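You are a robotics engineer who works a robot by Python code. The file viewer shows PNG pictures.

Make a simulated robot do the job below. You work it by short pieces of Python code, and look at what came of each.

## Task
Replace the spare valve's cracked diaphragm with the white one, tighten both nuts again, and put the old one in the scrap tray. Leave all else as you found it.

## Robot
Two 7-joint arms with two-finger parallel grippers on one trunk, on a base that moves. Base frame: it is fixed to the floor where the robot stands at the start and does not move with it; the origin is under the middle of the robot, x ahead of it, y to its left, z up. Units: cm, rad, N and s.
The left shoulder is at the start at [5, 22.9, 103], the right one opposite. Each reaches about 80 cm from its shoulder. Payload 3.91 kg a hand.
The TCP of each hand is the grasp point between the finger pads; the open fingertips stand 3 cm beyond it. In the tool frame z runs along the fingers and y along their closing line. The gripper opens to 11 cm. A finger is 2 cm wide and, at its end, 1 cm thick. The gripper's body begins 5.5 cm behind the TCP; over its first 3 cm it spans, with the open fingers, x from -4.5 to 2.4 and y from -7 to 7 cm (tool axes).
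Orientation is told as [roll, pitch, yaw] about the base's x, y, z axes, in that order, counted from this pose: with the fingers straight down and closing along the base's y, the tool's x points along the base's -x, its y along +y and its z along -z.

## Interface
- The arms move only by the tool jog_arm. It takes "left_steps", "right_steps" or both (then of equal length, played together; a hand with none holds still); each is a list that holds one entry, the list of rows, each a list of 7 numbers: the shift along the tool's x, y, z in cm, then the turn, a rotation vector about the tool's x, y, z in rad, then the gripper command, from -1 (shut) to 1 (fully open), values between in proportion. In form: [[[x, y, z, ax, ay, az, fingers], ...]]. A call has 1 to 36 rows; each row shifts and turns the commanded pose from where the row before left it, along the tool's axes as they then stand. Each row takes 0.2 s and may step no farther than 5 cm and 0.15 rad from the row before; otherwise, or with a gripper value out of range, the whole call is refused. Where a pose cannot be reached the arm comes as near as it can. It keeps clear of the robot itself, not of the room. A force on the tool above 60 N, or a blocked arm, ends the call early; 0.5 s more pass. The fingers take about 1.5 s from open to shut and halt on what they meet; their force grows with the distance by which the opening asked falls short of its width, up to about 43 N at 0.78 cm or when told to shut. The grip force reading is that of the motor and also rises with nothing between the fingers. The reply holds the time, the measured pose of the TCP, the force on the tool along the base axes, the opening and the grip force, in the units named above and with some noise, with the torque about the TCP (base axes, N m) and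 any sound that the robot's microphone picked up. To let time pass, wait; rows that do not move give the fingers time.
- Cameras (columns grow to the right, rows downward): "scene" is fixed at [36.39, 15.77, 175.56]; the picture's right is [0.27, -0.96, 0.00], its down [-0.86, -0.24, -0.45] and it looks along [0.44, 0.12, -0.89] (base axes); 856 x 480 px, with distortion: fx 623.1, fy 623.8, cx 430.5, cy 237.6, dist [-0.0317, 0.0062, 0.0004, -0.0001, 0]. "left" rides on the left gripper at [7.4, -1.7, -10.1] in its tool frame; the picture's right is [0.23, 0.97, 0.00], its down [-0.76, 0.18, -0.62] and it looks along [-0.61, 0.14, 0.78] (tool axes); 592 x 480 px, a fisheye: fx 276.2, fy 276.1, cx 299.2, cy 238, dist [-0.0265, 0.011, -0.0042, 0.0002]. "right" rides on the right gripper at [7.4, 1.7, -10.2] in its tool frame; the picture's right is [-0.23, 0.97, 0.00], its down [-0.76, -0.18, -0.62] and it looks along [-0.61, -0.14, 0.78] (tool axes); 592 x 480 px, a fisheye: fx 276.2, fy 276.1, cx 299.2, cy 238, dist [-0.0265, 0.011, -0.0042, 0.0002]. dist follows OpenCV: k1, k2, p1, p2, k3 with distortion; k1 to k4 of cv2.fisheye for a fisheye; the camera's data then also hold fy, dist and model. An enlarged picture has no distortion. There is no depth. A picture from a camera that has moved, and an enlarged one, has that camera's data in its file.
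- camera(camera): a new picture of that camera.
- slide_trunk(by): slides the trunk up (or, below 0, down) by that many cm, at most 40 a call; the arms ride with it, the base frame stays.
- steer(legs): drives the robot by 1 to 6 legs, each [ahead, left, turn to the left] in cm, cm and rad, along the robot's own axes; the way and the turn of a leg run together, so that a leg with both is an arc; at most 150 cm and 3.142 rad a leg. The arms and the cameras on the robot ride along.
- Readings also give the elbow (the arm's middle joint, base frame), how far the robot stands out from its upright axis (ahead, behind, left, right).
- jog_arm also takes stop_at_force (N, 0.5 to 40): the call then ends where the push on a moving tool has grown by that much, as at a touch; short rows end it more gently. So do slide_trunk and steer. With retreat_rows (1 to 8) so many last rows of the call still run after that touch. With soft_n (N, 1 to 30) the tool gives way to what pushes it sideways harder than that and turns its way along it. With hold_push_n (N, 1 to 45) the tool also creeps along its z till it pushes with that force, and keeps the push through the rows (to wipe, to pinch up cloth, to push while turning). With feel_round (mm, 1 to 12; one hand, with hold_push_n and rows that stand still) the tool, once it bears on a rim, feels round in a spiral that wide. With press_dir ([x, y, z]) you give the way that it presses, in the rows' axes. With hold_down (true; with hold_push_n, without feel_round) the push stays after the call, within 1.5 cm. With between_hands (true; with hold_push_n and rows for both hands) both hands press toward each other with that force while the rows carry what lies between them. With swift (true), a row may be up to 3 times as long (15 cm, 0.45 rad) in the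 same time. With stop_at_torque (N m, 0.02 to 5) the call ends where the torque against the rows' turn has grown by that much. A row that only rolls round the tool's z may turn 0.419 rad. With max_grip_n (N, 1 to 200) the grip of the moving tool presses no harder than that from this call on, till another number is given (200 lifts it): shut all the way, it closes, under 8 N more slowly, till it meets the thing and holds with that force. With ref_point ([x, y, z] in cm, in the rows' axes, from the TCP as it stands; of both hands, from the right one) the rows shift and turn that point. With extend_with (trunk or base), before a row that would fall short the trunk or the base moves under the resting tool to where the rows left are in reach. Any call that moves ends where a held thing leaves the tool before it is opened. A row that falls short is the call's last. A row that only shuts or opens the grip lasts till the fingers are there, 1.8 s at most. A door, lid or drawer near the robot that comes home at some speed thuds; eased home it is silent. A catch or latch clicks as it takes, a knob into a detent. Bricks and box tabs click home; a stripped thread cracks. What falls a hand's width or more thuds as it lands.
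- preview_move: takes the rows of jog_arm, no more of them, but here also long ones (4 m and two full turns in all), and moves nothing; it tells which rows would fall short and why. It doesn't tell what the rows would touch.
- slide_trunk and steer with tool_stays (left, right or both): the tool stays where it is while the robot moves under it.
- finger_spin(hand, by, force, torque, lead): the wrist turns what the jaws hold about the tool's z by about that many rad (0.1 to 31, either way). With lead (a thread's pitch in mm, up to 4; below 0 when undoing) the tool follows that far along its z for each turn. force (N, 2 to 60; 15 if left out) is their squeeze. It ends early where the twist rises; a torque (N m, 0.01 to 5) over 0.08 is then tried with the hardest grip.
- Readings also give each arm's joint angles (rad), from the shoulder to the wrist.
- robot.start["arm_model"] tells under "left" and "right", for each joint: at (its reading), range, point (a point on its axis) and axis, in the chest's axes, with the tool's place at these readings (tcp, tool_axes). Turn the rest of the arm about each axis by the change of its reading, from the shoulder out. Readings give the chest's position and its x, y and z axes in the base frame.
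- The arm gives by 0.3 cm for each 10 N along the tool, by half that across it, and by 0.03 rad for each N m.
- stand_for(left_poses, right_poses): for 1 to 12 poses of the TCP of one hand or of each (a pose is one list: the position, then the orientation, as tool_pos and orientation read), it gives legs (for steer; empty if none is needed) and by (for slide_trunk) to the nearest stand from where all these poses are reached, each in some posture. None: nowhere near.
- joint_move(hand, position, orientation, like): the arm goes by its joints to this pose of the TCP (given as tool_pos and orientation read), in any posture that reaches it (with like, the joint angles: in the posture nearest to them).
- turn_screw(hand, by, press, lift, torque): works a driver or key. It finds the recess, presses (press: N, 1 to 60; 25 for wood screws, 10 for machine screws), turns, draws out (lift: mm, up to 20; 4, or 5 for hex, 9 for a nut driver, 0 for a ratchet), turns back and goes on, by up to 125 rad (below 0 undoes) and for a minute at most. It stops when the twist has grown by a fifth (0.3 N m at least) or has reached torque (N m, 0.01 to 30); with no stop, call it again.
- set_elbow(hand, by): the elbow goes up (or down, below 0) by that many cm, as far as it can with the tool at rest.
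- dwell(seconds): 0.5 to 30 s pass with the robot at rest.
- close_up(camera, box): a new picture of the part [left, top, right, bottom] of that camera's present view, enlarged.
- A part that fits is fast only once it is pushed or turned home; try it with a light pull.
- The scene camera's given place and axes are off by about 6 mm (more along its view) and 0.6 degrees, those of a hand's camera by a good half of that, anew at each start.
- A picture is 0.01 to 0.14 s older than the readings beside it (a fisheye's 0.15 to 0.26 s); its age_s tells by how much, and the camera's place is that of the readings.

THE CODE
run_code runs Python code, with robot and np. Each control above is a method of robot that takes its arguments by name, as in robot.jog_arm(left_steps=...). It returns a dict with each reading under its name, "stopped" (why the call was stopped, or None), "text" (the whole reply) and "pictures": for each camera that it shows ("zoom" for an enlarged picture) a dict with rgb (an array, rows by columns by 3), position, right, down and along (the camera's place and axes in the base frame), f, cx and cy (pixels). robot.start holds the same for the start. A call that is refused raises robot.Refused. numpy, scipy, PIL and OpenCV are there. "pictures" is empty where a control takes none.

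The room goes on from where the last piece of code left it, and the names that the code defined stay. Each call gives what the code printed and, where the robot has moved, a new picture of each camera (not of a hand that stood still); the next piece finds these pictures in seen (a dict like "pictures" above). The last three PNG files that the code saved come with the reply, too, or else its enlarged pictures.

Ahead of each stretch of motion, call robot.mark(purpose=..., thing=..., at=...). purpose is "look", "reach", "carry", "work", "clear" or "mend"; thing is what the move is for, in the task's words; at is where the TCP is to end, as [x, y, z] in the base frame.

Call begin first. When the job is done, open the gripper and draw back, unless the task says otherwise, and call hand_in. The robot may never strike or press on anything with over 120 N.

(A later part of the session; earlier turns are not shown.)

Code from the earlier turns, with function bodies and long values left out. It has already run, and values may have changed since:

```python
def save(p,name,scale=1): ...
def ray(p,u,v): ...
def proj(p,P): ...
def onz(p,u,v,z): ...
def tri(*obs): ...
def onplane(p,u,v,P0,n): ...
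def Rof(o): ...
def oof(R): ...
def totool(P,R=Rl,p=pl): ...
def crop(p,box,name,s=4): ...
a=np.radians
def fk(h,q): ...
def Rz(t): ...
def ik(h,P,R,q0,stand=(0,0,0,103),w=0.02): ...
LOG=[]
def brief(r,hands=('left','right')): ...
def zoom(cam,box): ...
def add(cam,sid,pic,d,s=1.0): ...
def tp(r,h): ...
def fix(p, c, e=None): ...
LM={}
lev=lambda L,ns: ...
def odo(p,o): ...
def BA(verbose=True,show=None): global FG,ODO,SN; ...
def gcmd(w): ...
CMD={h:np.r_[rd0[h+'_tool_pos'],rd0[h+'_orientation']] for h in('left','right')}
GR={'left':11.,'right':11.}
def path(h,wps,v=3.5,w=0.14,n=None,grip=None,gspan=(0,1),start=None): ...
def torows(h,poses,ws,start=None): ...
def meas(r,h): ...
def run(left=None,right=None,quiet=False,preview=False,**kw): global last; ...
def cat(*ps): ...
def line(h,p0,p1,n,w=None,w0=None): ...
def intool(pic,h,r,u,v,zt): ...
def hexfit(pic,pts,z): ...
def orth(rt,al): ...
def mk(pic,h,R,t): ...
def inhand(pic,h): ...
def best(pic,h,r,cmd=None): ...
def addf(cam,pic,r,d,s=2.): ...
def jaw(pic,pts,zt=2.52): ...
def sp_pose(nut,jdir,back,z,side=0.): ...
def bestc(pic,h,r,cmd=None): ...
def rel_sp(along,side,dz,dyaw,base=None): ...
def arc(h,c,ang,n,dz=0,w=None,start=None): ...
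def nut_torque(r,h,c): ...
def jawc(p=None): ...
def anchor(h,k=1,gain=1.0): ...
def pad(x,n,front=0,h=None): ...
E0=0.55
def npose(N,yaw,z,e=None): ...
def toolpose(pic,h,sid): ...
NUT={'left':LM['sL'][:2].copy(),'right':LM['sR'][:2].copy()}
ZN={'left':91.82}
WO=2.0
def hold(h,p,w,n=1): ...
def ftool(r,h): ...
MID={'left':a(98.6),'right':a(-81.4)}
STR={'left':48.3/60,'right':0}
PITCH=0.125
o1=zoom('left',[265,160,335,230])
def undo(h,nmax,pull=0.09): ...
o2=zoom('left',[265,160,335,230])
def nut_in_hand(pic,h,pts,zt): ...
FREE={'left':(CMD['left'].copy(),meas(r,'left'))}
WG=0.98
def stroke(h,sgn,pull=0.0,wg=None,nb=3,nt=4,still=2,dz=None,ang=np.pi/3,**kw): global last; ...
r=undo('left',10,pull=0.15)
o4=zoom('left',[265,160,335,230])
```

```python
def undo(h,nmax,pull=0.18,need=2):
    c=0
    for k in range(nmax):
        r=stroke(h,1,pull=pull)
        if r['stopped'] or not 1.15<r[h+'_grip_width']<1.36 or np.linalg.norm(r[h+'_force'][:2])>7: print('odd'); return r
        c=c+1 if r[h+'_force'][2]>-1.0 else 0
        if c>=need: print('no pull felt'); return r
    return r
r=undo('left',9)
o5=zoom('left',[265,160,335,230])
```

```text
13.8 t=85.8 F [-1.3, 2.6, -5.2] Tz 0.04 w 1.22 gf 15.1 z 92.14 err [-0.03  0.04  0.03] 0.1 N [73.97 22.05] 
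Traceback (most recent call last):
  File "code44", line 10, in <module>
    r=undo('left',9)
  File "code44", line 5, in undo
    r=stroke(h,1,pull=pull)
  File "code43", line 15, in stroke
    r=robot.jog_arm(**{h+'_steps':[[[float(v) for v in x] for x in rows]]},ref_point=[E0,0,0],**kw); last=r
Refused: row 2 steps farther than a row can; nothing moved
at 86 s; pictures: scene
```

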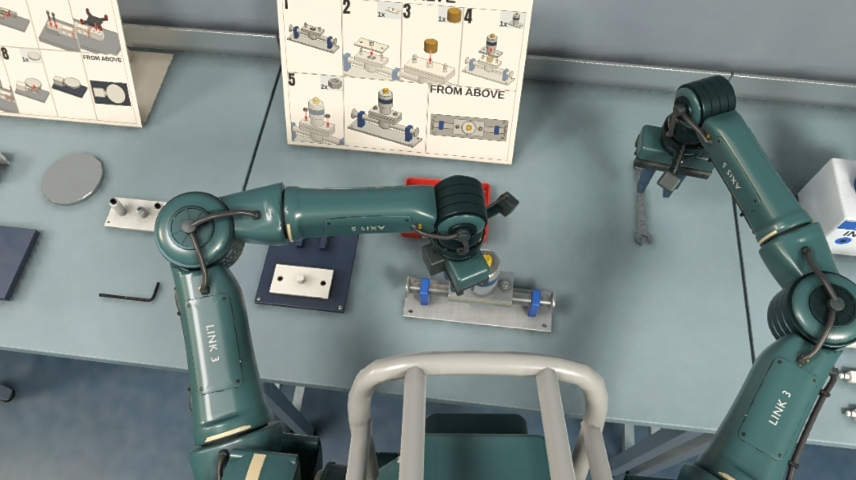

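```python
stroke.__defaults__=(0.0,None,4,4,2,None,np.pi/3)
r=undo('left',9)
o5=zoom('left',[265,160,335,230])
```

```text
14.8 t=89.6 F [-3.1, 1.5, -2.6] Tz 0.02 w 1.23 gf 14.1 z 92.14 err [ 0.01  0.03 -0.07] 0.1 N [73.96 22.07] 
15.8 t=93.0 F [-0.9, -0.1, -2.4] Tz 0.0 w 1.22 gf 14.9 z 92.22 err [ 0.08 -0.14 -0.01] -0.1 N [73.94 22.07] 
16.8 t=96.5 F [0.1, 0.2, -3.0] Tz 0.0 w 1.22 gf 15.1 z 92.23 err [ 0.02 -0.09 -0.01] -0.2 N [73.94 22.07] 
17.8 t=100.1 F [0.3, -0.2, -1.6] Tz 0.01 w 1.22 gf 15.5 z 92.33 err [0.2  0.05 0.03] -0.0 N [73.94 22.08] 
18.8 t=103.7 F [3.9, 0.2, -0.6] Tz 0.03 w 1.23 gf 14.3 z 92.27 err [-0.16 -0.04 -0.08] 0.1 N [73.94 22.07] 
19.8 t=107.3 F [-0.7, -0.6, -3.1] Tz 0.01 w 1.22 gf 14.7 z 92.32 err [-0.14  0.    0.02] -0.1 N [73.96 22.08] 
20.8 t=110.7 F [0.7, -0.7, -3.0] Tz 0.01 w 1.22 gf 15.4 z 92.30 err [-0.12 -0.02 -0.02] 0.1 N [73.96 22.07] 
21.8 t=114.3 F [-2.6, 0.9, -5.3] Tz -0.02 w 1.25 gf 14.7 z 92.38 err [-0.07  0.07  0.11] 0.0 N [73.96 22.07] 
22.8 t=118.1 F [-2.6, -0.3, -2.0] Tz -0.03 w 1.25 gf 13.9 z 92.34 err [-0.02  0.05 -0.05] 0.1 N [73.95 22.07]
at 118 s; pictures: scene, 140_zoom.png
```

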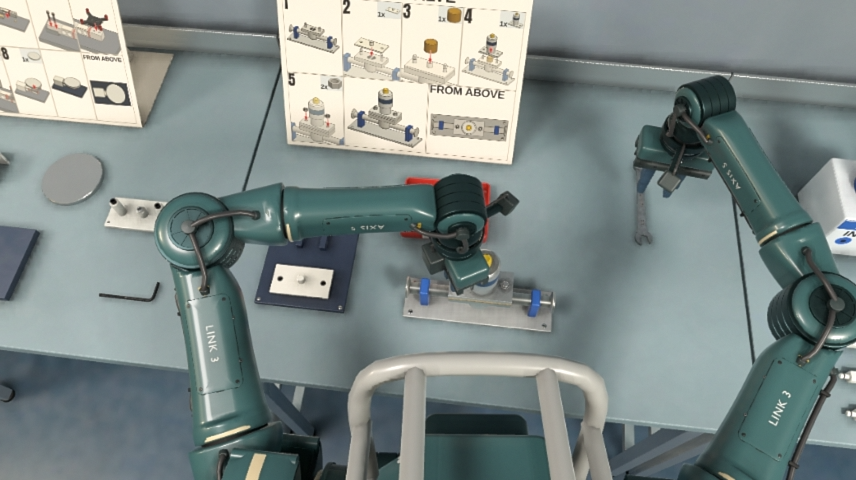

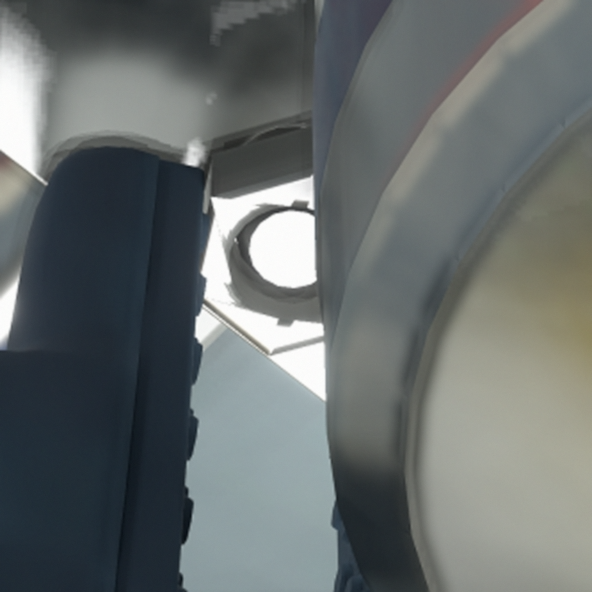

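```python
r=undo('left',9)
o6=zoom('left',[265,160,335,230])
```

```text
23.8 t=121.5 F [-4.3, 1.1, 0.9] Tz -0.01 w 1.24 gf 14.5 z 92.37 err [-0.01  0.05 -0.13] 0.0 N [73.93 22.07] 
24.8 t=125.7 F [-1.2, -0.5, -0.6] Tz 0.0 w 1.25 gf 14.5 z 92.32 err [ 0.14  0.01 -0.16] -0.2 N [73.9  22.08] 
no pull felt
at 126 s; pictures: scene, 144_zoom.png
```

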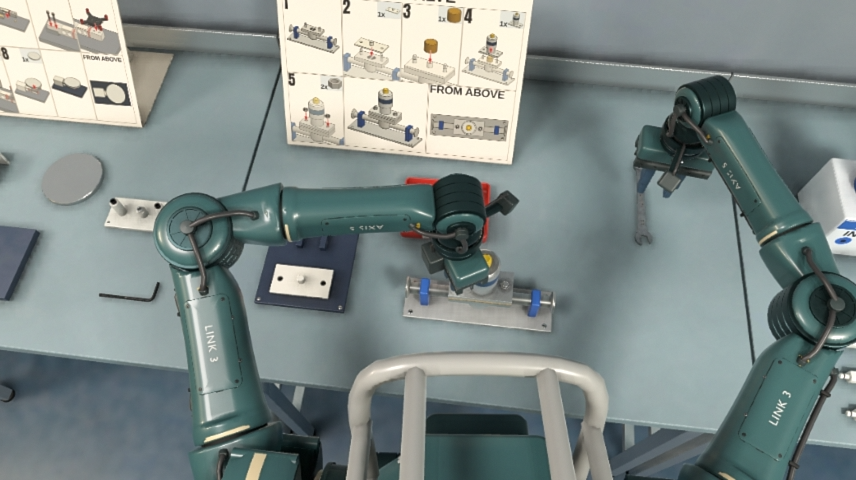

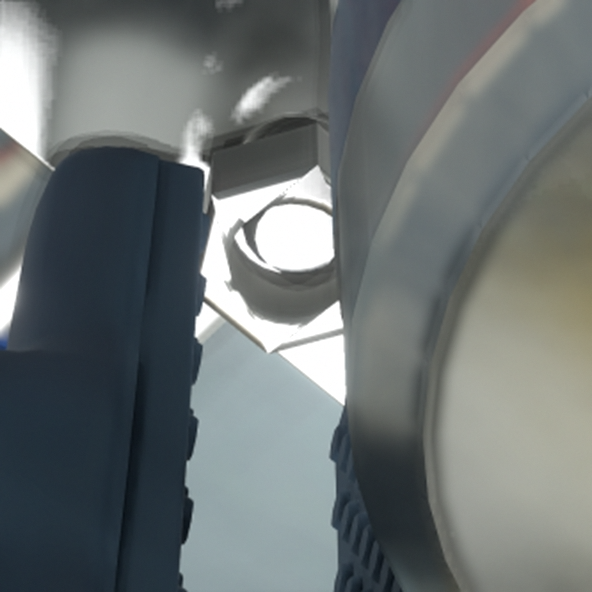

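```python
def ctr(pic,h,q,zt): return onz(inhand(pic,h),*q,zt)[:2].round(3)
print('nut',nut_in_hand(o6,'left',[(213,197),(270,352),(320,166)],2.4),'stud',ctr(o6,'left',(295,233),2.83))
print('o5 nut',nut_in_hand(o5,'left',[(213,197),(272,354)],2.55),'stud',ctr(o5,'left',(291,248),2.78))
print('o4 stud',ctr(o4,'left',(286,271),2.55),'o1 stud',ctr(o1,'left',(284,297),2.32))
FREE['left']=(CMD['left'].copy(),meas(r,'left'))
robot.mark(purpose='carry',thing='left nut to the bench',at=[77.5,35.5,83.1])
r=run(left=line('left',CMD['left'],CMD['left']+[0,0,1.0,0,0,0],4),stop_at_force=4); r11=r
o7=zoom('left',[265,160,335,230])
```

```text
nut [array([ 1.11, -0.65]), array([ 0.05, -0.02]), array([ 1.49, -0.02])] stud [ 0.755 -0.014]
o5 nut [array([ 1.03, -0.64]), array([-0.05,  0.01])] stud [ 0.663 -0.02 ]
o4 stud [ 0.606 -0.041] o1 stud [ 0.534 -0.037]
t=126.9 stopped=None
 left pos [73.75, 22.61, 93.53] ori [  0.06   0.4  128.4 ] F [0.1, 0.1, 0.3] T [0.0, 0.0, -0.01] w 1.25 gf 14.3
   meas-cmd [0.12 0.07 0.08] [ 0.06  0.4  -0.15]
at 127 s; pictures: scene, left, 147_zoom.png
```

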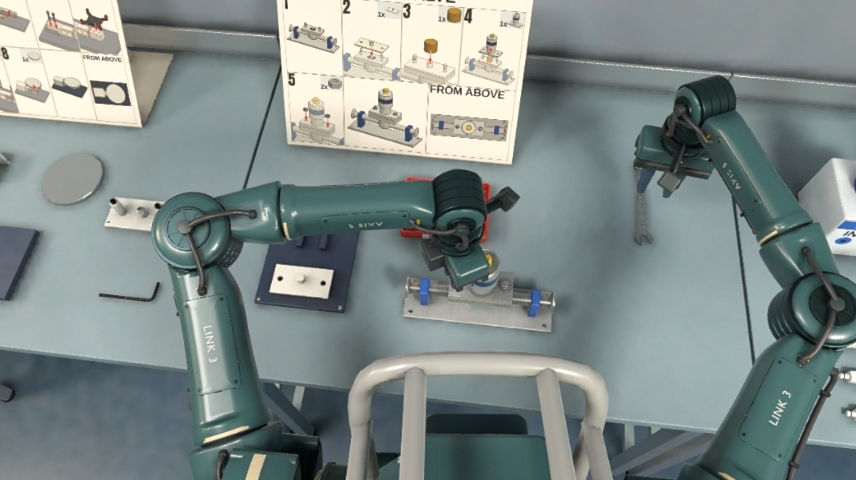

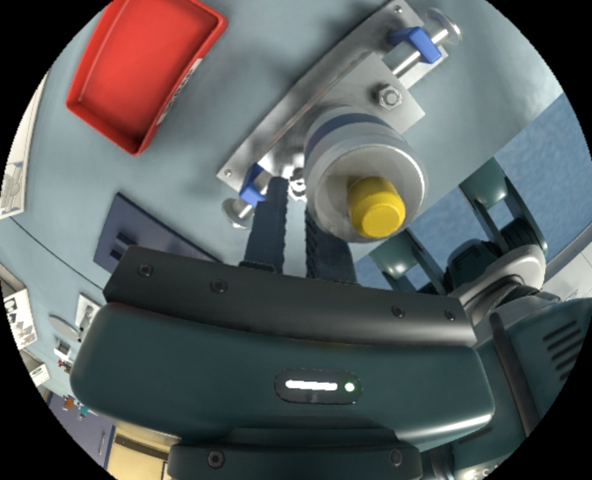

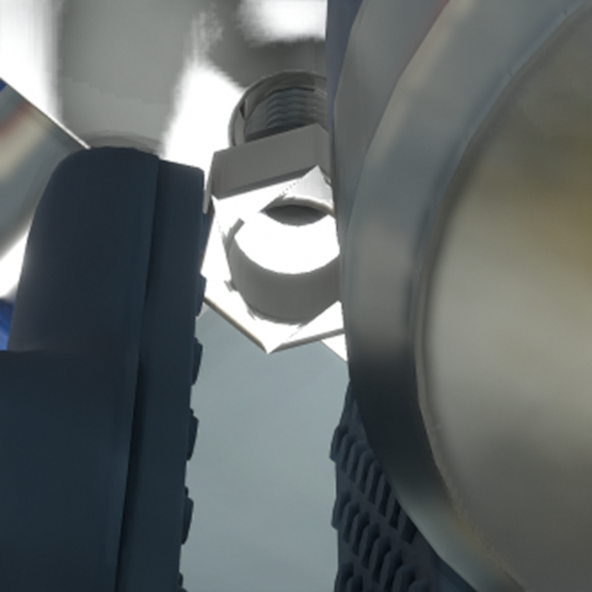

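```python
print(anchor('left',1,0.3),anchor('right',1,0.5))
NSPOT={'left':np.r_[77.5,35.5,83.1,0,0,a(100)],'right':np.r_[80.0,-1.0,83.1,0,0,a(-70)]}
pl=path('left',[[72.9,26,94.2,a(118)],[76.5,34,92,a(104)],NSPOT['left']+[0,0,0.7,0,0,0]],v=2.2)
T=npose(NUT['right'],a(-92),92.3)
pr=path('right',[[84,2,97,a(-55)],npose(NUT['right'],a(-90),95,2.2),T],v=3.0,grip=2.2)
n=max(len(pl[0]),len(pr[0]))+1; print(len(pl[0]),len(pr[0]))
pl=pad(pl,n); pr=pad(pr,n,n-len(pr[0]),'right')
run(left=pl,right=pr,preview=True)
robot.mark(purpose='carry',thing='left nut to the bench; right hand to the right nut',at=NSPOT['left'][:3].tolist())
r=run(left=pl,right=pr); r12=r
p1=zoom('left',[255,150,345,240]); p2=zoom('right',[150,10,330,130])
```

```text
[ 0.121  0.069  0.076  0.001  0.007 -0.003] [-0.04   0.15  -0.14   0.006 -0.002 -0.001]
12 16
every row is in reach
t=130.9 stopped=None
 left pos [77.45, 35.37, 83.92] ori [ -0.23  -0.06 100.04] F [-0.2, 0.1, -0.2] T [0.02, 0.01, 0.01] w 1.25 gf 13.9
   meas-cmd [-0.05 -0.13  0.12] [-0.23 -0.06  0.04]
t=130.9 stopped=None
 right pos [75.08, 14.46, 92.25] ori [ -0.29   0.34 -91.96] F [-0.1, -0.6, -0.2] T [-0.01, 0.01, 0.0] w 2.16 gf 0.2
   meas-cmd [-0.03  0.09 -0.05] [-0.29  0.34  0.04]
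at 131 s; pictures: scene, right, left, 151_zoom.png, 152_zoom.png
```

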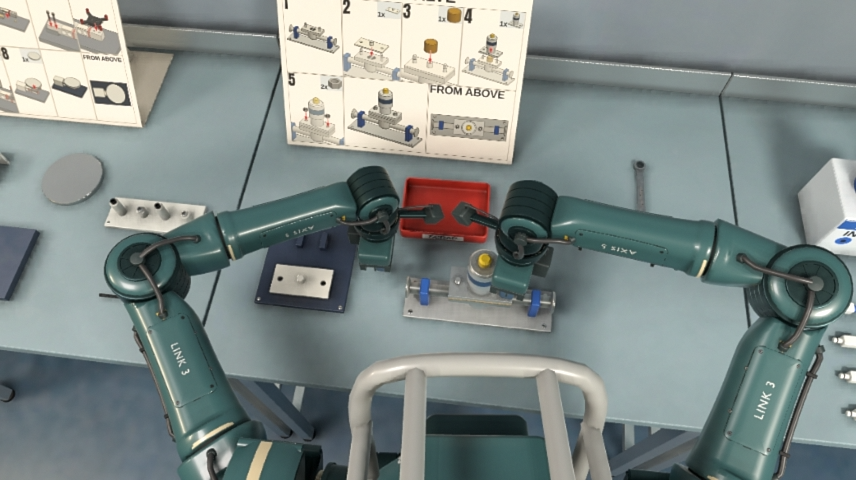

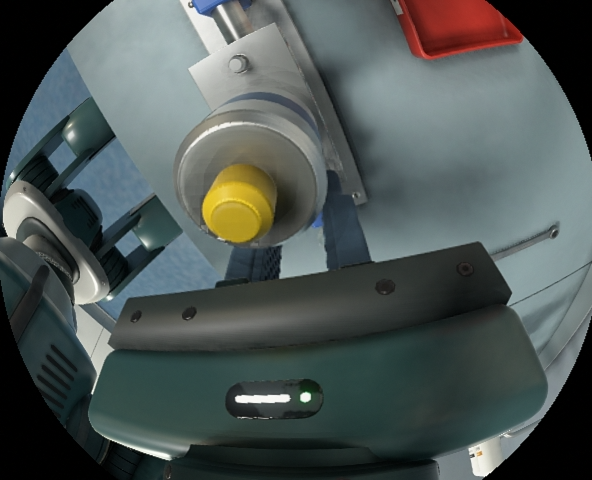

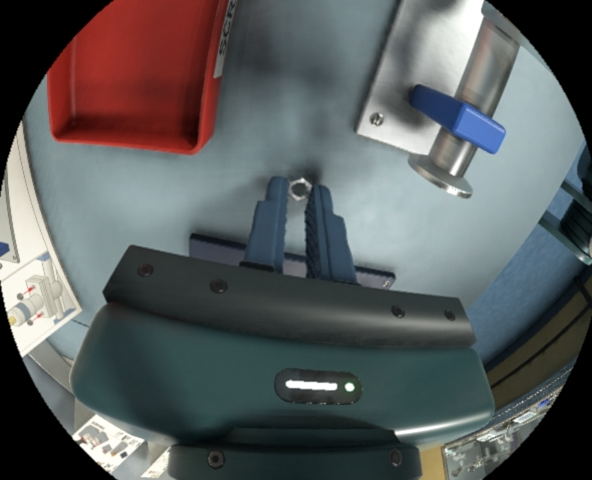

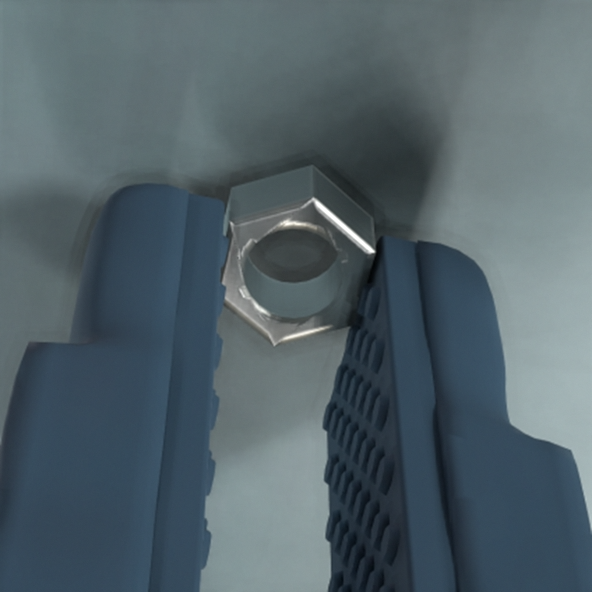

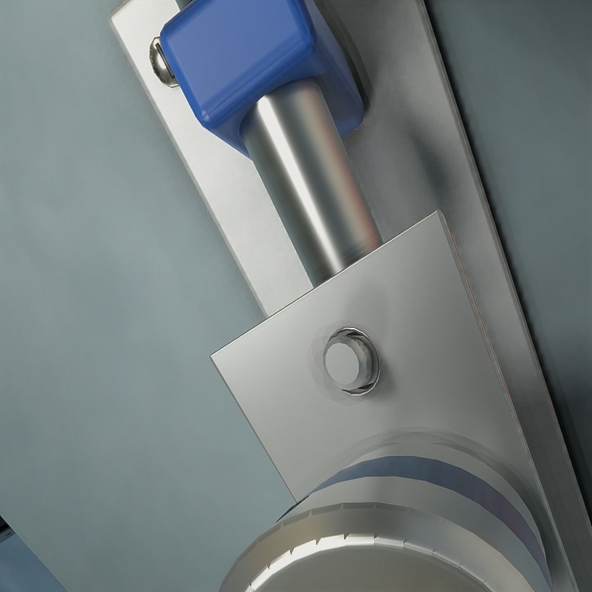

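```python
P2=best(p2,'right',r12,CMD['right'])
add('right','r12',P2,dict(sL=(341,363),fNL=(210,355),fFL=(438,210)),1.5)
BA(show=['sL','sR','fNL']); PR=toolpose(P2,'right','r12'); print('tool',PR[:3],np.degrees(PR[3:]),'nut in tool',Rof(PR[3:]).T@(LM['sR']-PR[:3]))
CMD['right']=PR.copy(); NUT['right']=LM['sR'][:2].copy()
anchor('left',1,0.5)
r=run(left=line('left',CMD['left'],np.r_[CMD['left'][:2],82.6,CMD['left'][3:]],11),stop_at_force=2.5); r13=r
p3=zoom('left',[255,150,345,240])
```

```text
rms 0.670779785584803 finger [0.98  0.068 3.037] odo [ 0.058  0.079 -0.   ]
scene [ 0.341 -0.078  0.402] [ 0.596 -0.224  0.276]
left [ 0.136  0.162 -0.775] [-0.039 -0.152 -0.158]
right [ 0.019  0.148 -0.012] [-0.26  -0.191 -0.082]
sL [74.066 22.002 89.559] [0.028 0.029 0.086]
sR [75.123 14.933 89.56 ] [0.027 0.027 0.087]
fNL [71.478 22.785 88.598] [0.03  0.031 0.086]
  big left l9 whR [-3.49  0.36]
tool [75.115 14.387 92.273] [ -0.254   0.28  -91.895] nut in tool [0.532 0.001 2.715]
t=133.1 stopped=stopped in row 8 (left hand): the force on the tool changed by as much as was asked; the commanded pose now lies on the row's line, as far along as the tool got
 left pos [77.5, 35.33, 83.21] ori [ -0.11  -0.06 100.04] F [-0.2, -1.3, -0.4] T [-0.01, -0.03, 0.0] w 1.25 gf 14.1
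   meas-cmd [0. 0. 0.] [0. 0. 0.]
at 133 s; pictures: scene, left, 155_zoom.png
```

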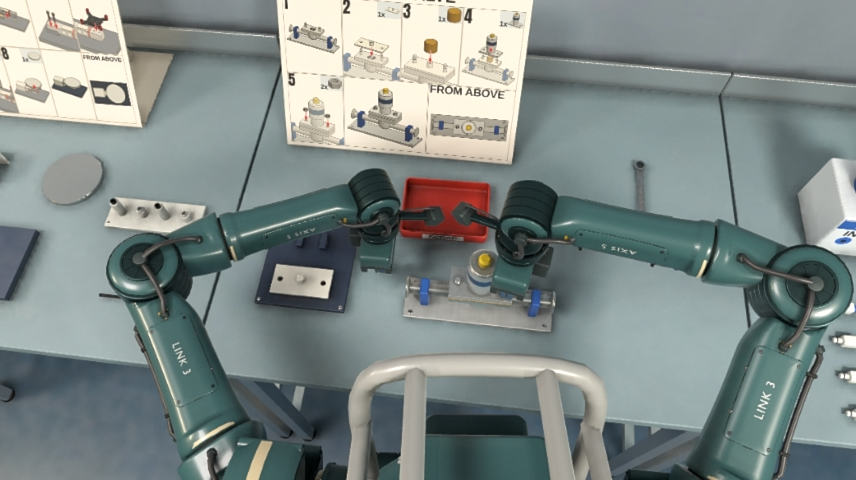

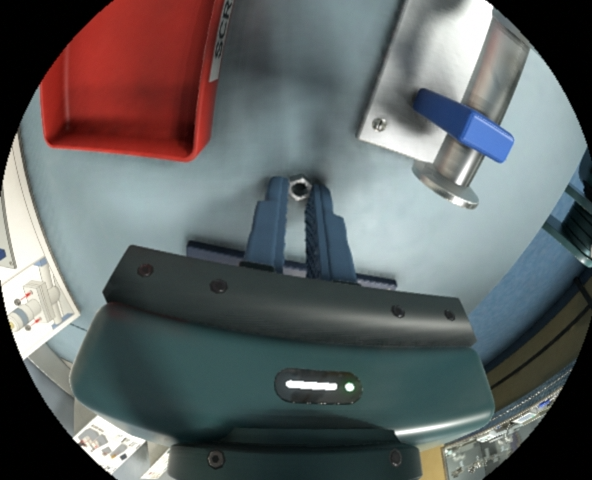

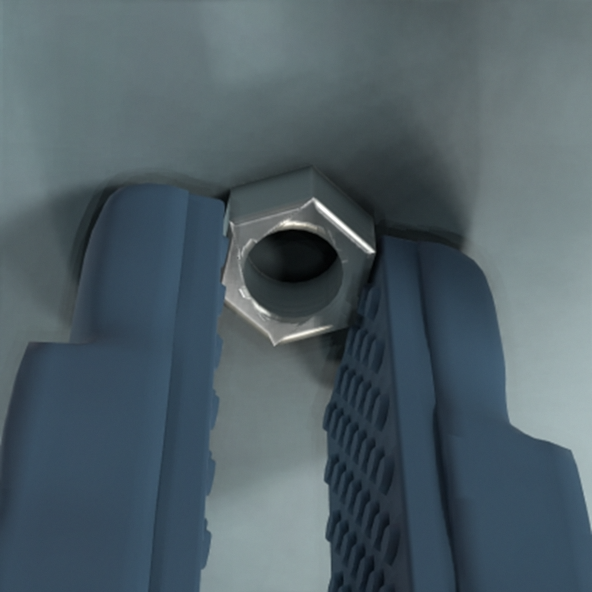

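```python
NSPOT['left']=np.r_[77.48,35.35,83.18,0,0,a(100)]; CMD['left']=NSPOT['left'].copy()
robot.mark(purpose='clear',thing='left nut',at=[76,37.5,97])
r=run(left=hold('left',CMD['left'],2.4,1),quiet=True)
p4=zoom('left',[255,150,345,240]); r14=r
pl=path('left',[CMD['left']+[0,0,2.5,0,0,0],[77,37,92,a(70)],[76,37.5,97,a(9)]],grip=4.0,gspan=(0.3,1))
ZN['right']=91.8
T=npose(NUT['right'],a(-92),ZN['right'])
pr=pad(line('right',CMD['right'],T,4),len(pl[0]),len(pl[0])-4,'right')
r=run(left=pl,right=pr)
robot.mark(purpose='work',thing='unscrew the right nut',at=T[:3].round(1).tolist())
anchor('right',1,0.3)
if np.linalg.norm(r['right_force'])<2.5:
    x=arc('right',NUT['right'],a(40.6),5,dz=0.014,w=WG)
    r=run(right=cat(hold('right',CMD['right'],WG,1),x,hold('right',x[0][-1],WG,2)),stop_at_force=12); STR['right']=40.6/60
p5=zoom('right',[265,160,335,230])
```

```text
t=137.3 stopped=None
 left pos [76.03, 37.58, 97.05] ori [-0.06 -0.29  8.65] F [-0.3, -0.6, 0.3] T [0.02, -0.01, 0.01] w 4.06 gf 0.0
   meas-cmd [0.03 0.08 0.05] [-0.06 -0.29 -0.35]
t=137.3 stopped=None
 right pos [75.08, 14.51, 91.82] ori [ -0.06  -0.23 -91.85] F [0.6, -0.2, 0.2] T [0.04, 0.01, -0.02] w 2.16 gf 0.0
   meas-cmd [-0.02  0.13  0.02] [-0.06 -0.23  0.15]
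t=139.3 stopped=None
 right pos [75.4, 14.61, 91.73] ori [  0.29  -0.29 -51.28] F [1.3, 0.7, 1.0] T [0.02, 0.02, 0.03] w 1.25 gf 14.4
   meas-cmd [-0.04  0.08 -0.09] [ 0.3  -0.22  0.07]
at 139 s; pictures: scene, right, left, 158_zoom.png, 161_zoom.png
```

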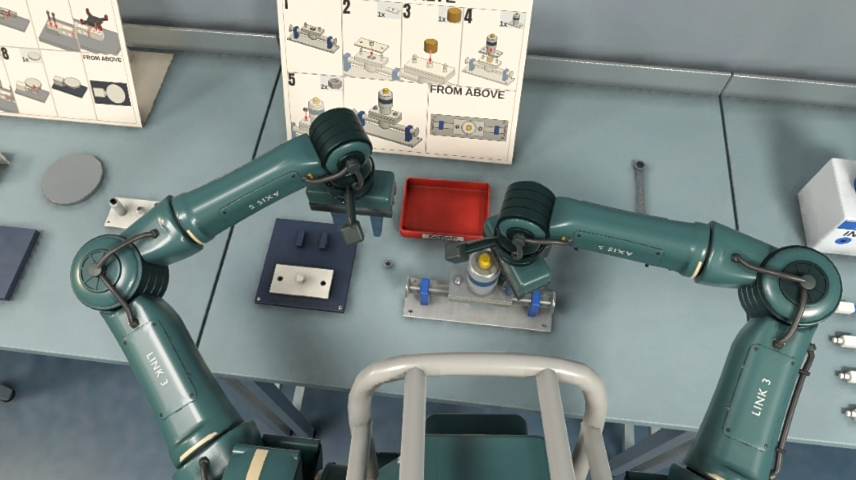

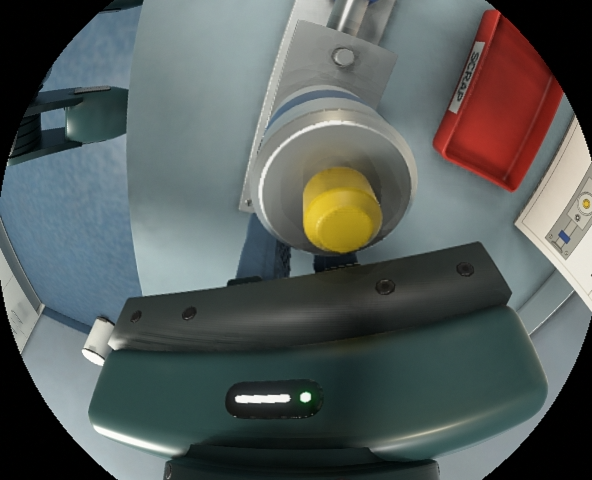

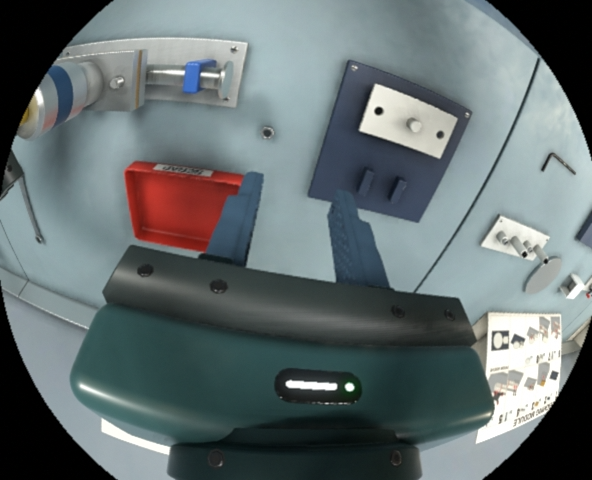

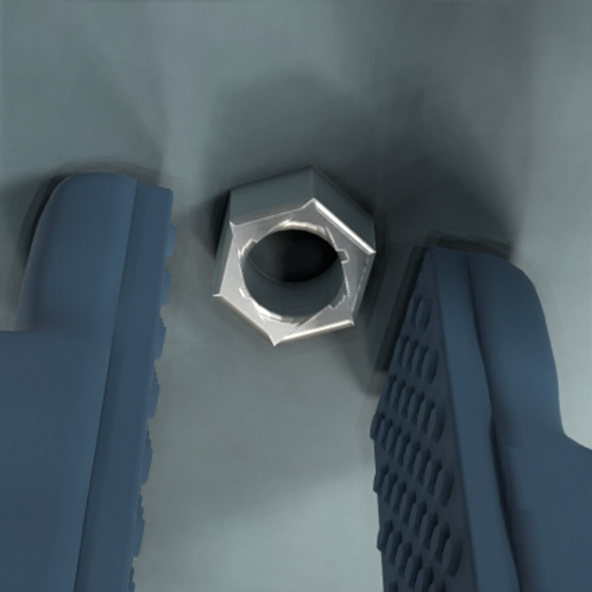

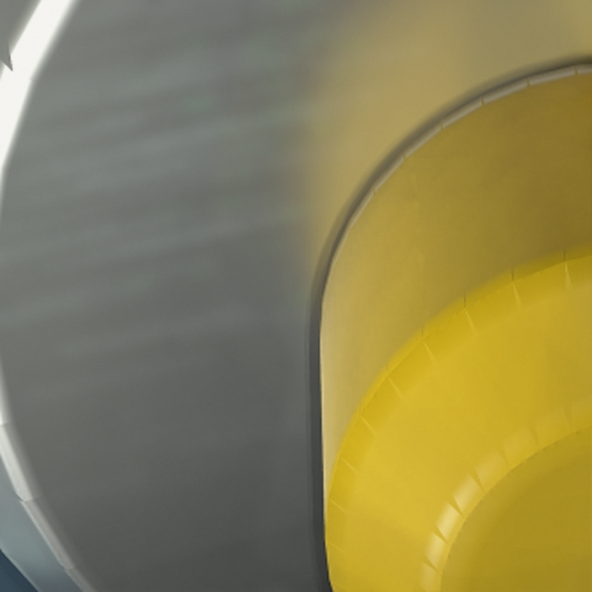

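```python
ZN['right']=91.83
def spin(h,sgn,n,**kw):
    for k in range(n):
        r=stroke(h,sgn,still=0,**kw)
        if r['stopped'] or not 1.15<r[h+'_grip_width']<1.36 or np.linalg.norm(r[h+'_force'])>7.5: print('odd'); break
    return r
r=spin('right',1,20)
```

```text
1.7 t=142.6 F [2.1, -0.3, -0.8] Tz -0.01 w 1.25 gf 14.7 z 91.80 err [ 0.04 -0.02 -0.03] 0.5 N [75.12 14.93] 
2.7 t=146.1 F [0.8, -0.7, -0.2] Tz 0.02 w 1.25 gf 15.7 z 91.81 err [ 0.05 -0.02 -0.06] -0.1 N [75.14 14.93] 
3.7 t=149.7 F [0.6, 1.7, 0.0] Tz -0.01 w 1.25 gf 15.2 z 91.85 err [ 0.01 -0.03 -0.04] -0.2 N [75.14 14.93] 
4.7 t=153.0 F [3.1, -1.0, 0.7] Tz -0.02 w 1.24 gf 15.1 z 92.07 err [-0.05 -0.09  0.14] -0.1 N [75.14 14.94] 
5.7 t=157.0 F [0.2, -0.4, 2.2] Tz 0.01 w 1.25 gf 13.4 z 92.05 err [-0.07 -0.07  0.05] -0.1 N [75.16 14.93] 
6.7 t=160.3 F [-1.4, 0.8, 0.2] Tz 0.0 w 1.25 gf 15.3 z 91.92 err [-0.03 -0.05 -0.04] 0.1 N [75.16 14.93] 
7.7 t=163.6 F [-1.1, 1.4, -0.9] Tz -0.02 w 1.25 gf 14.9 z 91.95 err [-0.01 -0.04  0.  ] 0.0 N [75.15 14.93] 
8.7 t=167.0 F [-1.0, -2.5, 0.0] Tz 0.03 w 1.25 gf 14.4 z 92.07 err [-0.05  0.15  0.07] -0.1 N [75.15 14.94] 
9.7 t=170.6 F [-1.5, 0.6, 0.0] Tz 0.01 w 1.24 gf 15.1 z 92.08 err [ 0.07 -0.18  0.06] 0.3 N [75.14 14.93] 
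10.7 t=174.1 F [-1.1, 0.1, -0.2] Tz -0.01 w 1.24 gf 15.4 z 92.12 err [ 0.04 -0.15  0.09] -0.1 N [75.13 14.93] 
11.7 t=177.3 F [-1.2, 0.6, -1.0] Tz 0.03 w 1.25 gf 15.4 z 92.06 err [ 0.03 -0.11  0.03] -0.1 N [75.13 14.93] 
12.7 t=180.8 F [-0.9, -3.0, 0.9] Tz 0.01 w 1.24 gf 15.0 z 92.24 err [-0.01  0.06  0.13] 0.2 N [75.12 14.93] 
13.7 t=184.0 F [-0.4, -2.0, -0.7] Tz 0.01 w 1.24 gf 15.1 z 92.24 err [-0.    0.02  0.16] -0.1 N [75.11 14.92] 
14.7 t=187.5 F [1.4, -1.8, 0.5] Tz -0.01 w 1.25 gf 15.4 z 92.14 err [-0.03  0.11  0.  ] 0.0 N [75.11 14.9 ] 
15.7 t=190.7 F [0.9, -1.0, 0.1] Tz -0.02 w 1.25 gf 14.9 z 92.18 err [-0.01  0.07  0.03] -0.1 N [75.12 14.89] 
16.7 t=194.2 F [-1.7, 0.3, 0.2] Tz -0.04 w 1.25 gf 15.2 z 92.18 err [0.02 0.1  0.01] 0.1 N [75.13 14.89] 
17.7 t=197.4 F [-0.2, -2.1, 0.3] Tz -0.01 w 1.24 gf 14.8 z 92.33 err [-0.13  0.02  0.14] 0.1 N [75.12 14.89] 
18.7 t=200.7 F [-1.4, 0.2, -0.3] Tz 0.0 w 1.24 gf 15.3 z 92.36 err [-0.08 -0.03  0.16] 0.1 N [75.11 14.88] 
19.7 t=204.4 F [-1.3, 1.1, -0.3] Tz -0.06 w 1.25 gf 16.1 z 92.35 err [-0.05 -0.05  0.13] -0.1 N [75.11 14.88] 
20.7 t=207.7 F [0.0, -1.4, 0.1] Tz 0.01 w 1.24 gf 15.1 z 92.29 err [0.02 0.09 0.04] -0.1 N [75.1  14.88]
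at 208 s; pictures: scene, right
```

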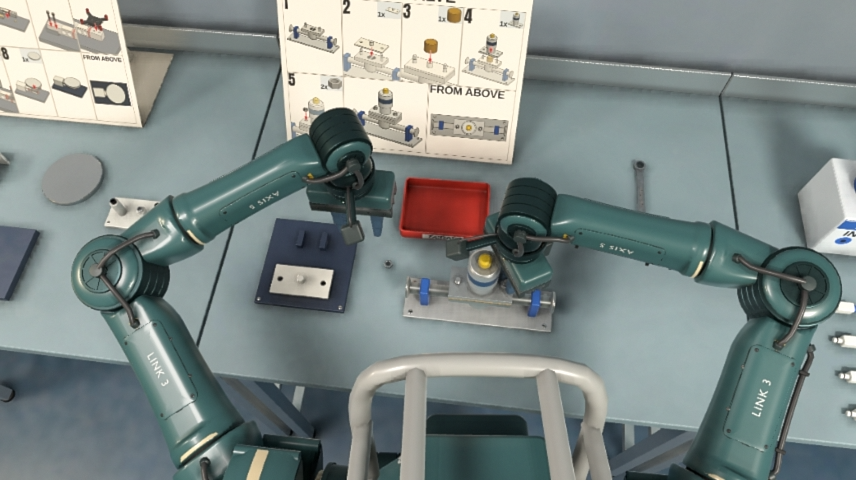

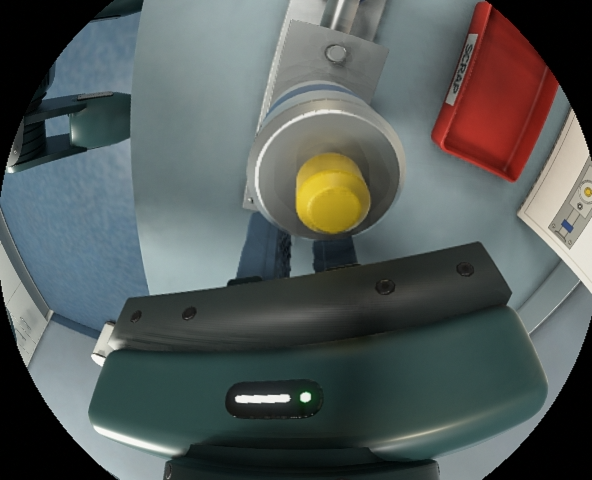

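```python
r=spin('right',1,2)
r=stroke('right',1,pull=0.18)
if r['right_force'][2]<-1.2: r=stroke('right',1,pull=0.18)
FREE['right']=(CMD['right'].copy(),meas(r,'right'))
```

```text
21.7 t=211.4 F [-0.3, 0.8, 0.3] Tz 0.0 w 1.24 gf 15.2 z 92.28 err [0.03 0.03 0.  ] -0.1 N [75.1  14.88] 
22.7 t=214.7 F [1.4, -0.2, -0.1] Tz -0.04 w 1.24 gf 15.8 z 92.33 err [-0.03  0.08  0.04] -0.1 N [75.1  14.88] 
23.7 t=218.0 F [-2.2, 2.7, -1.8] Tz 0.0 w 1.24 gf 15.2 z 92.44 err [ 0.06 -0.04  0.  ] -0.2 N [75.1  14.88] 
24.7 t=221.4 F [1.8, -1.2, 0.2] Tz -0.03 w 1.24 gf 14.8 z 92.55 err [ 0.03 -0.02  0.03] -0.2 N [75.09 14.9 ]
at 221 s; pictures: scene
```

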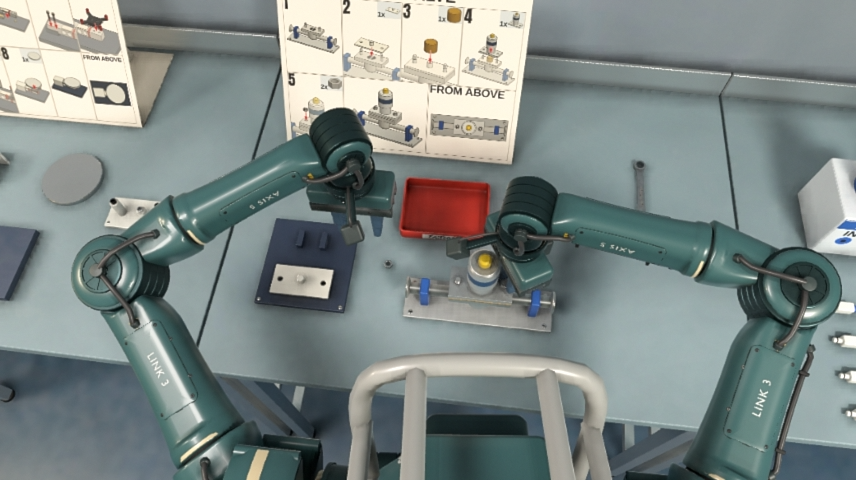

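```python
robot.mark(purpose='carry',thing='right nut to the bench',at=NSPOT['right'][:3].tolist())
r=run(right=line('right',CMD['right'],CMD['right']+[0,0,1.0,0,0,0],4),stop_at_force=4)
if not r['stopped'] and r['right_grip_width']>1.15:
    anchor('right',1,0.3)
    NSPOT['right']=np.r_[80.0,-0.5,83.1,0,0,a(-50)]
    r=run(right=path('right',[[76.5,11.5,94.2,a(-51)],[79.3,2,92,a(-50)],NSPOT['right']+[0,0,0.7,0,0,0]],v=2.4))
    anchor('right',1,0.5)
    r=run(right=line('right',CMD['right'],np.r_[CMD['right'][:2],82.6,CMD['right'][3:]],11),stop_at_force=2.5); r15=r
    q1=zoom('right',[255,150,345,240])
```

```text
t=222.6 stopped=None
 right pos [75.43, 14.49, 93.67] ori [  0.     0.   -51.68] F [0.3, -0.3, 0.2] T [0.03, -0.01, -0.04] w 1.24 gf 14.9
   meas-cmd [-0.03  0.03  0.15] [ 0.    0.   -0.22]
t=225.4 stopped=None
 right pos [80.09, -0.57, 83.81] ori [ -0.11  -0.23 -49.9 ] F [-0.3, 0.1, -0.4] T [0.02, 0.0, -0.01] w 1.24 gf 15.1
   meas-cmd [ 0.09 -0.07  0.01] [-0.11 -0.23  0.1 ]
t=227.4 stopped=stopped in row 7 (right hand): the force on the tool changed by as much as was asked; the commanded pose now lies on the row's line, as far along as the tool got
 right pos [80.0, -0.56, 83.2] ori [ -0.11  -0.23 -49.9 ] F [-0.1, 0.0, 0.7] T [0.01, -0.02, -0.01] w 1.24 gf 14.8
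   meas-cmd [0. 0. 0.] [0. 0. 0.]
at 227 s; pictures: scene, right, 192_zoom.png
```

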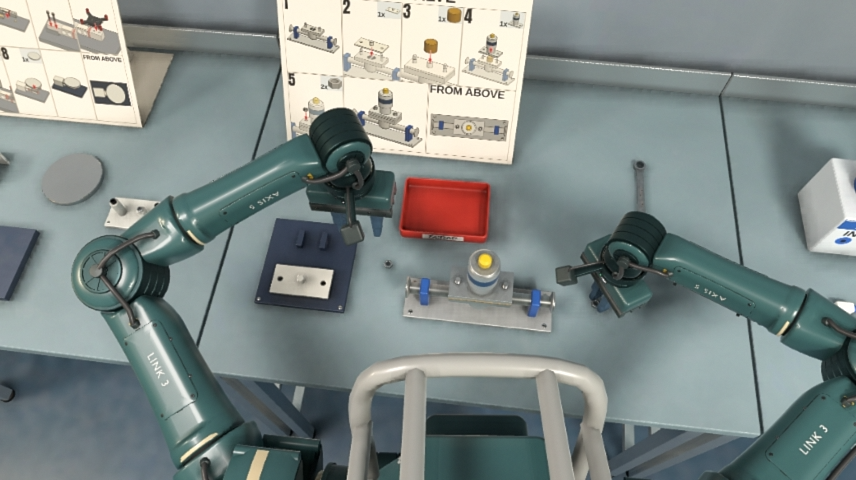

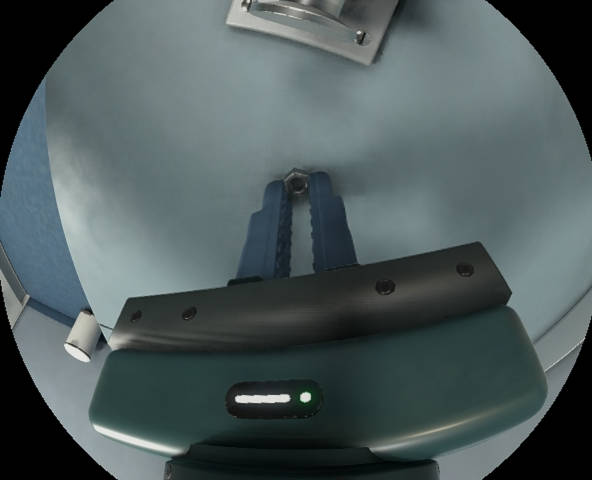

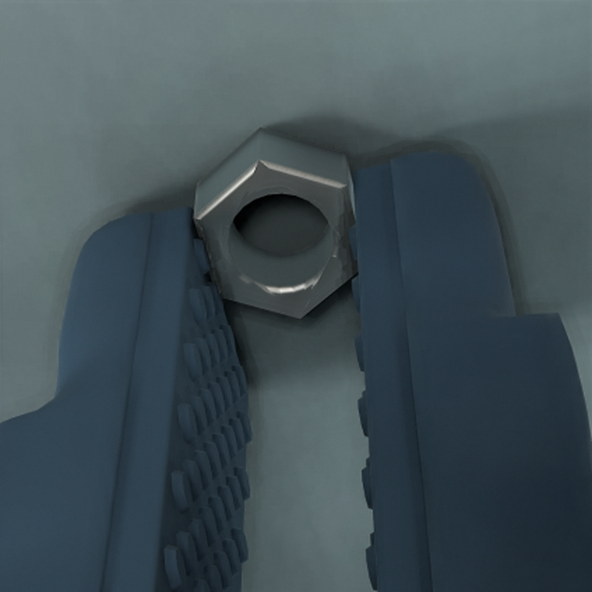

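```python
NSPOT['right']=np.r_[80.03,-0.56,83.18,0,0,a(-50)]; CMD['right']=NSPOT['right'].copy()
s_bare=zoom('scene',[440,245,525,312])
robot.mark(purpose='clear',thing='right nut',at=[80,-0.5,86])
r=run(right=hold('right',CMD['right'],2.4,1),quiet=True); q2=zoom('right',[255,150,345,240]); r16=r
VC=(LM['sL']+LM['sR'])[:2]/2; VY=np.arctan2(*(LM['sL']-LM['sR'])[1::-1])-np.pi/2; print(VC,np.degrees(VY))
robot.mark(purpose='reach',thing='bonnet of the valve',at=[*VC.round(1),94.5])
pr=path('right',[CMD['right']+[0,0,3,0,0,0],[78,6,99,a(-20)],[*(VC+[0.2,-2.5]),102.3,VY],[*VC,99.5,VY],[*VC,94.5,VY]],grip=6.4,gspan=(0.15,0.5),v=3)
for p,w in zip(*pr): print(p[:3].round(1),round(np.degrees(p[5])),w.round(1),end=' | ')
run(right=pr,preview=True)
```

```text
[74.594 18.467] 8.499554065977703
[80.  -0.6 84.3] -50 2.4 | [80.  -0.6 86.5] -50 2.4 | [79.9 -0.1 89.2] -48 2.8 | [79.6  0.8 91.8] -43 3.5 | [79.2  2.  94.3] -37 4.3 | [78.8  3.5 96.5] -30 5.0 | [78.2  5.3 98.4] -23 5.7 | [77.6  7.2 99.7] -15 6.4 | [ 76.8   9.2 100.7] -8 6.4 | [ 76.   11.4 101.4] -1 6.4 | [ 75.2  14.  102.1] 6 6.4 | [ 74.7  16.6 102.1] 8 6.4 | [ 74.6  18.4 100. ] 8 6.4 | [74.6 18.5 97.3] 8 6.4 | [74.6 18.5 95.4] 8 6.4 | [74.6 18.5 94.5] 8 6.4 | every row is in reach
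at 228 s; pictures: scene, right, 194_zoom.png, 196_zoom.png
```

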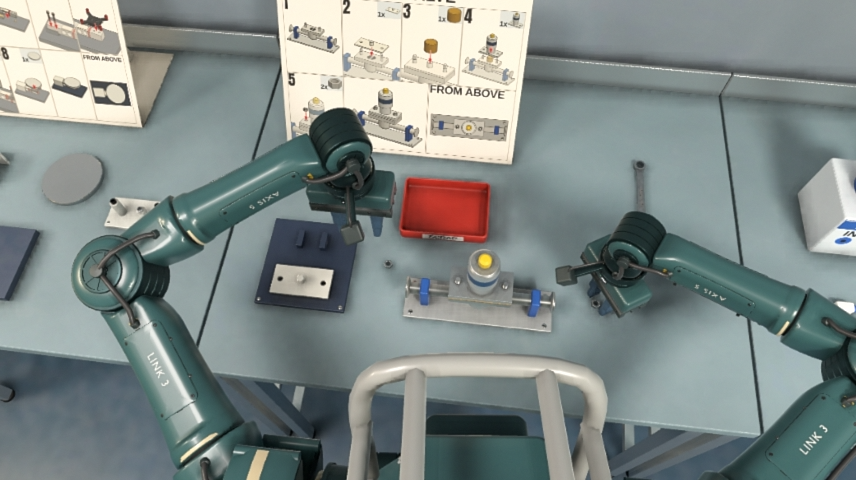

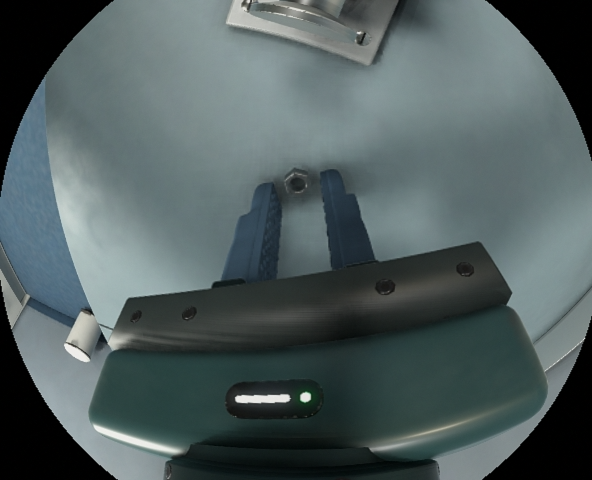

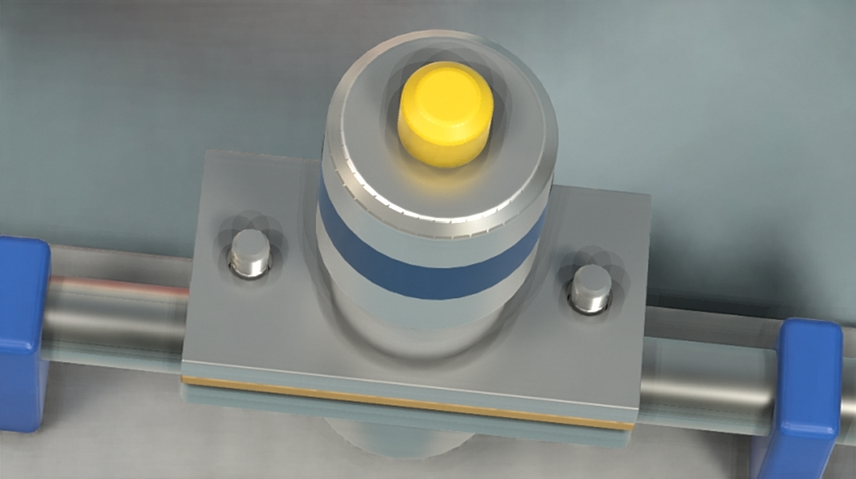

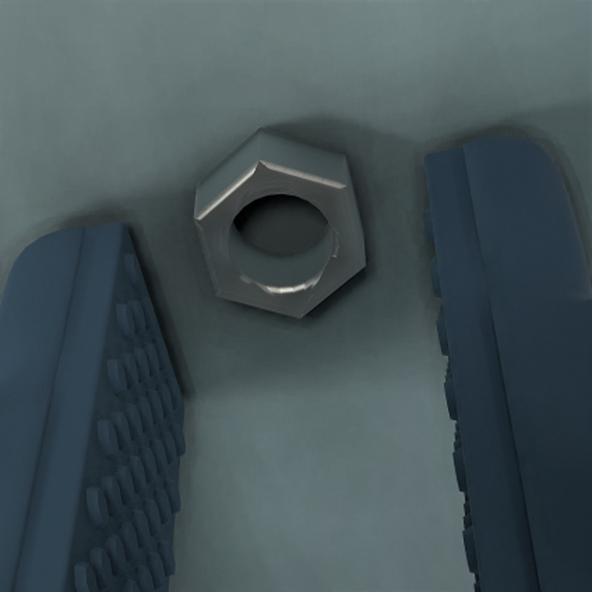

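```python
r=run(right=pr); r17=r
t1=zoom('right',[200,60,400,260])
```

```text
t=231.6 stopped=None
 right pos [74.53, 18.52, 94.52] ori [-0.06 -0.17  8.48] F [-0.5, 0.4, 1.3] T [0.0, -0.01, -0.02] w 6.48 gf 0.0
   meas-cmd [-0.06  0.05  0.02] [-0.06 -0.17 -0.02]
at 232 s; pictures: scene, right, 200_zoom.png
```

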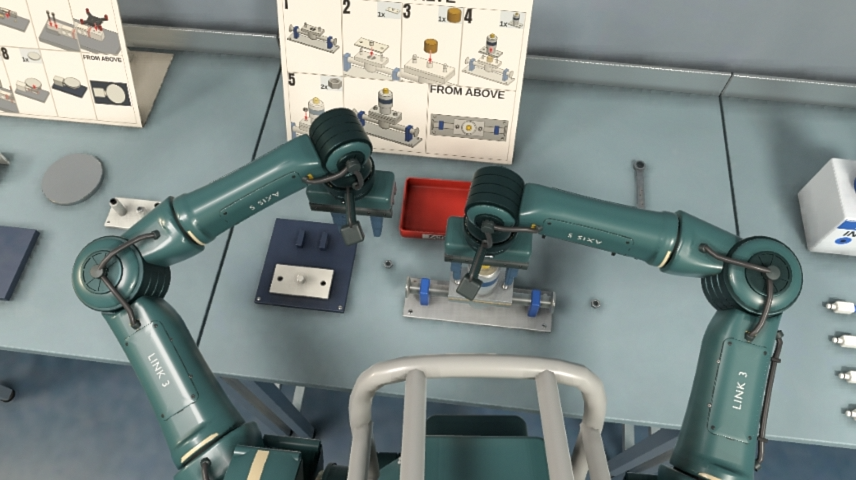

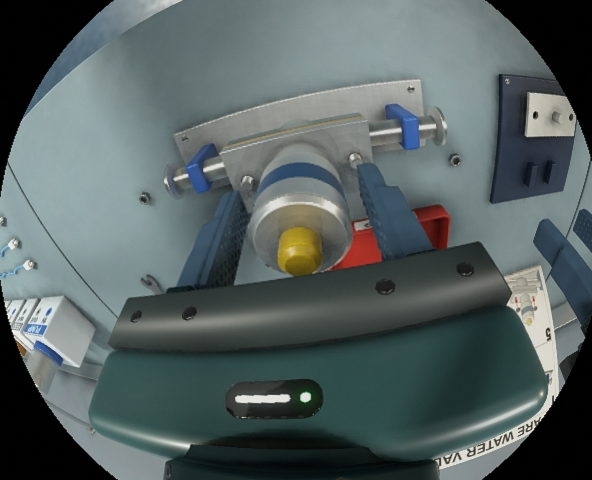

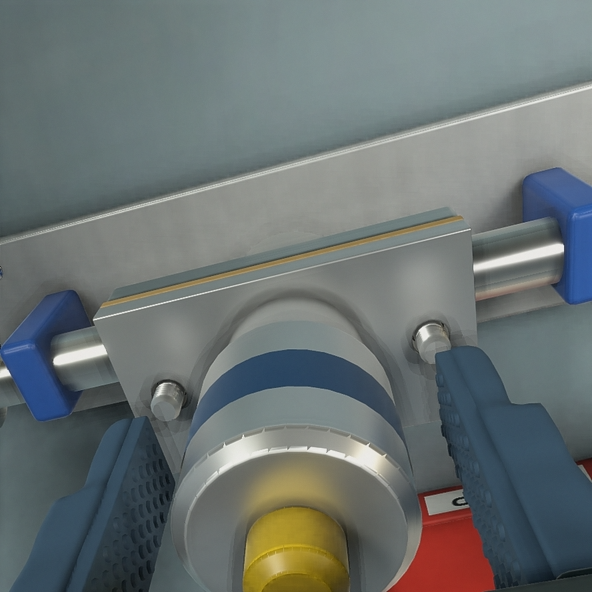

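```python
r=run(right=cat(hold('right',CMD['right'],3.7,1),hold('right',CMD['right'],3.7,2))); r18=r
BON=CMD['right'].copy(); BONm=meas(r,'right')
t2=zoom('right',[200,60,400,260]); t3=zoom('right',[150,40,450,200])
```

```text
t=232.7 stopped=None
 right pos [74.53, 18.51, 94.53] ori [-0.06 -0.17  8.48] F [0.0, -0.3, 1.2] T [-0.02, 0.02, 0.02] w 4.57 gf 38.6
   meas-cmd [-0.06  0.04  0.03] [-0.06 -0.17 -0.02]
at 233 s; pictures: scene, right, 203_zoom.png, 204_zoom.png
```

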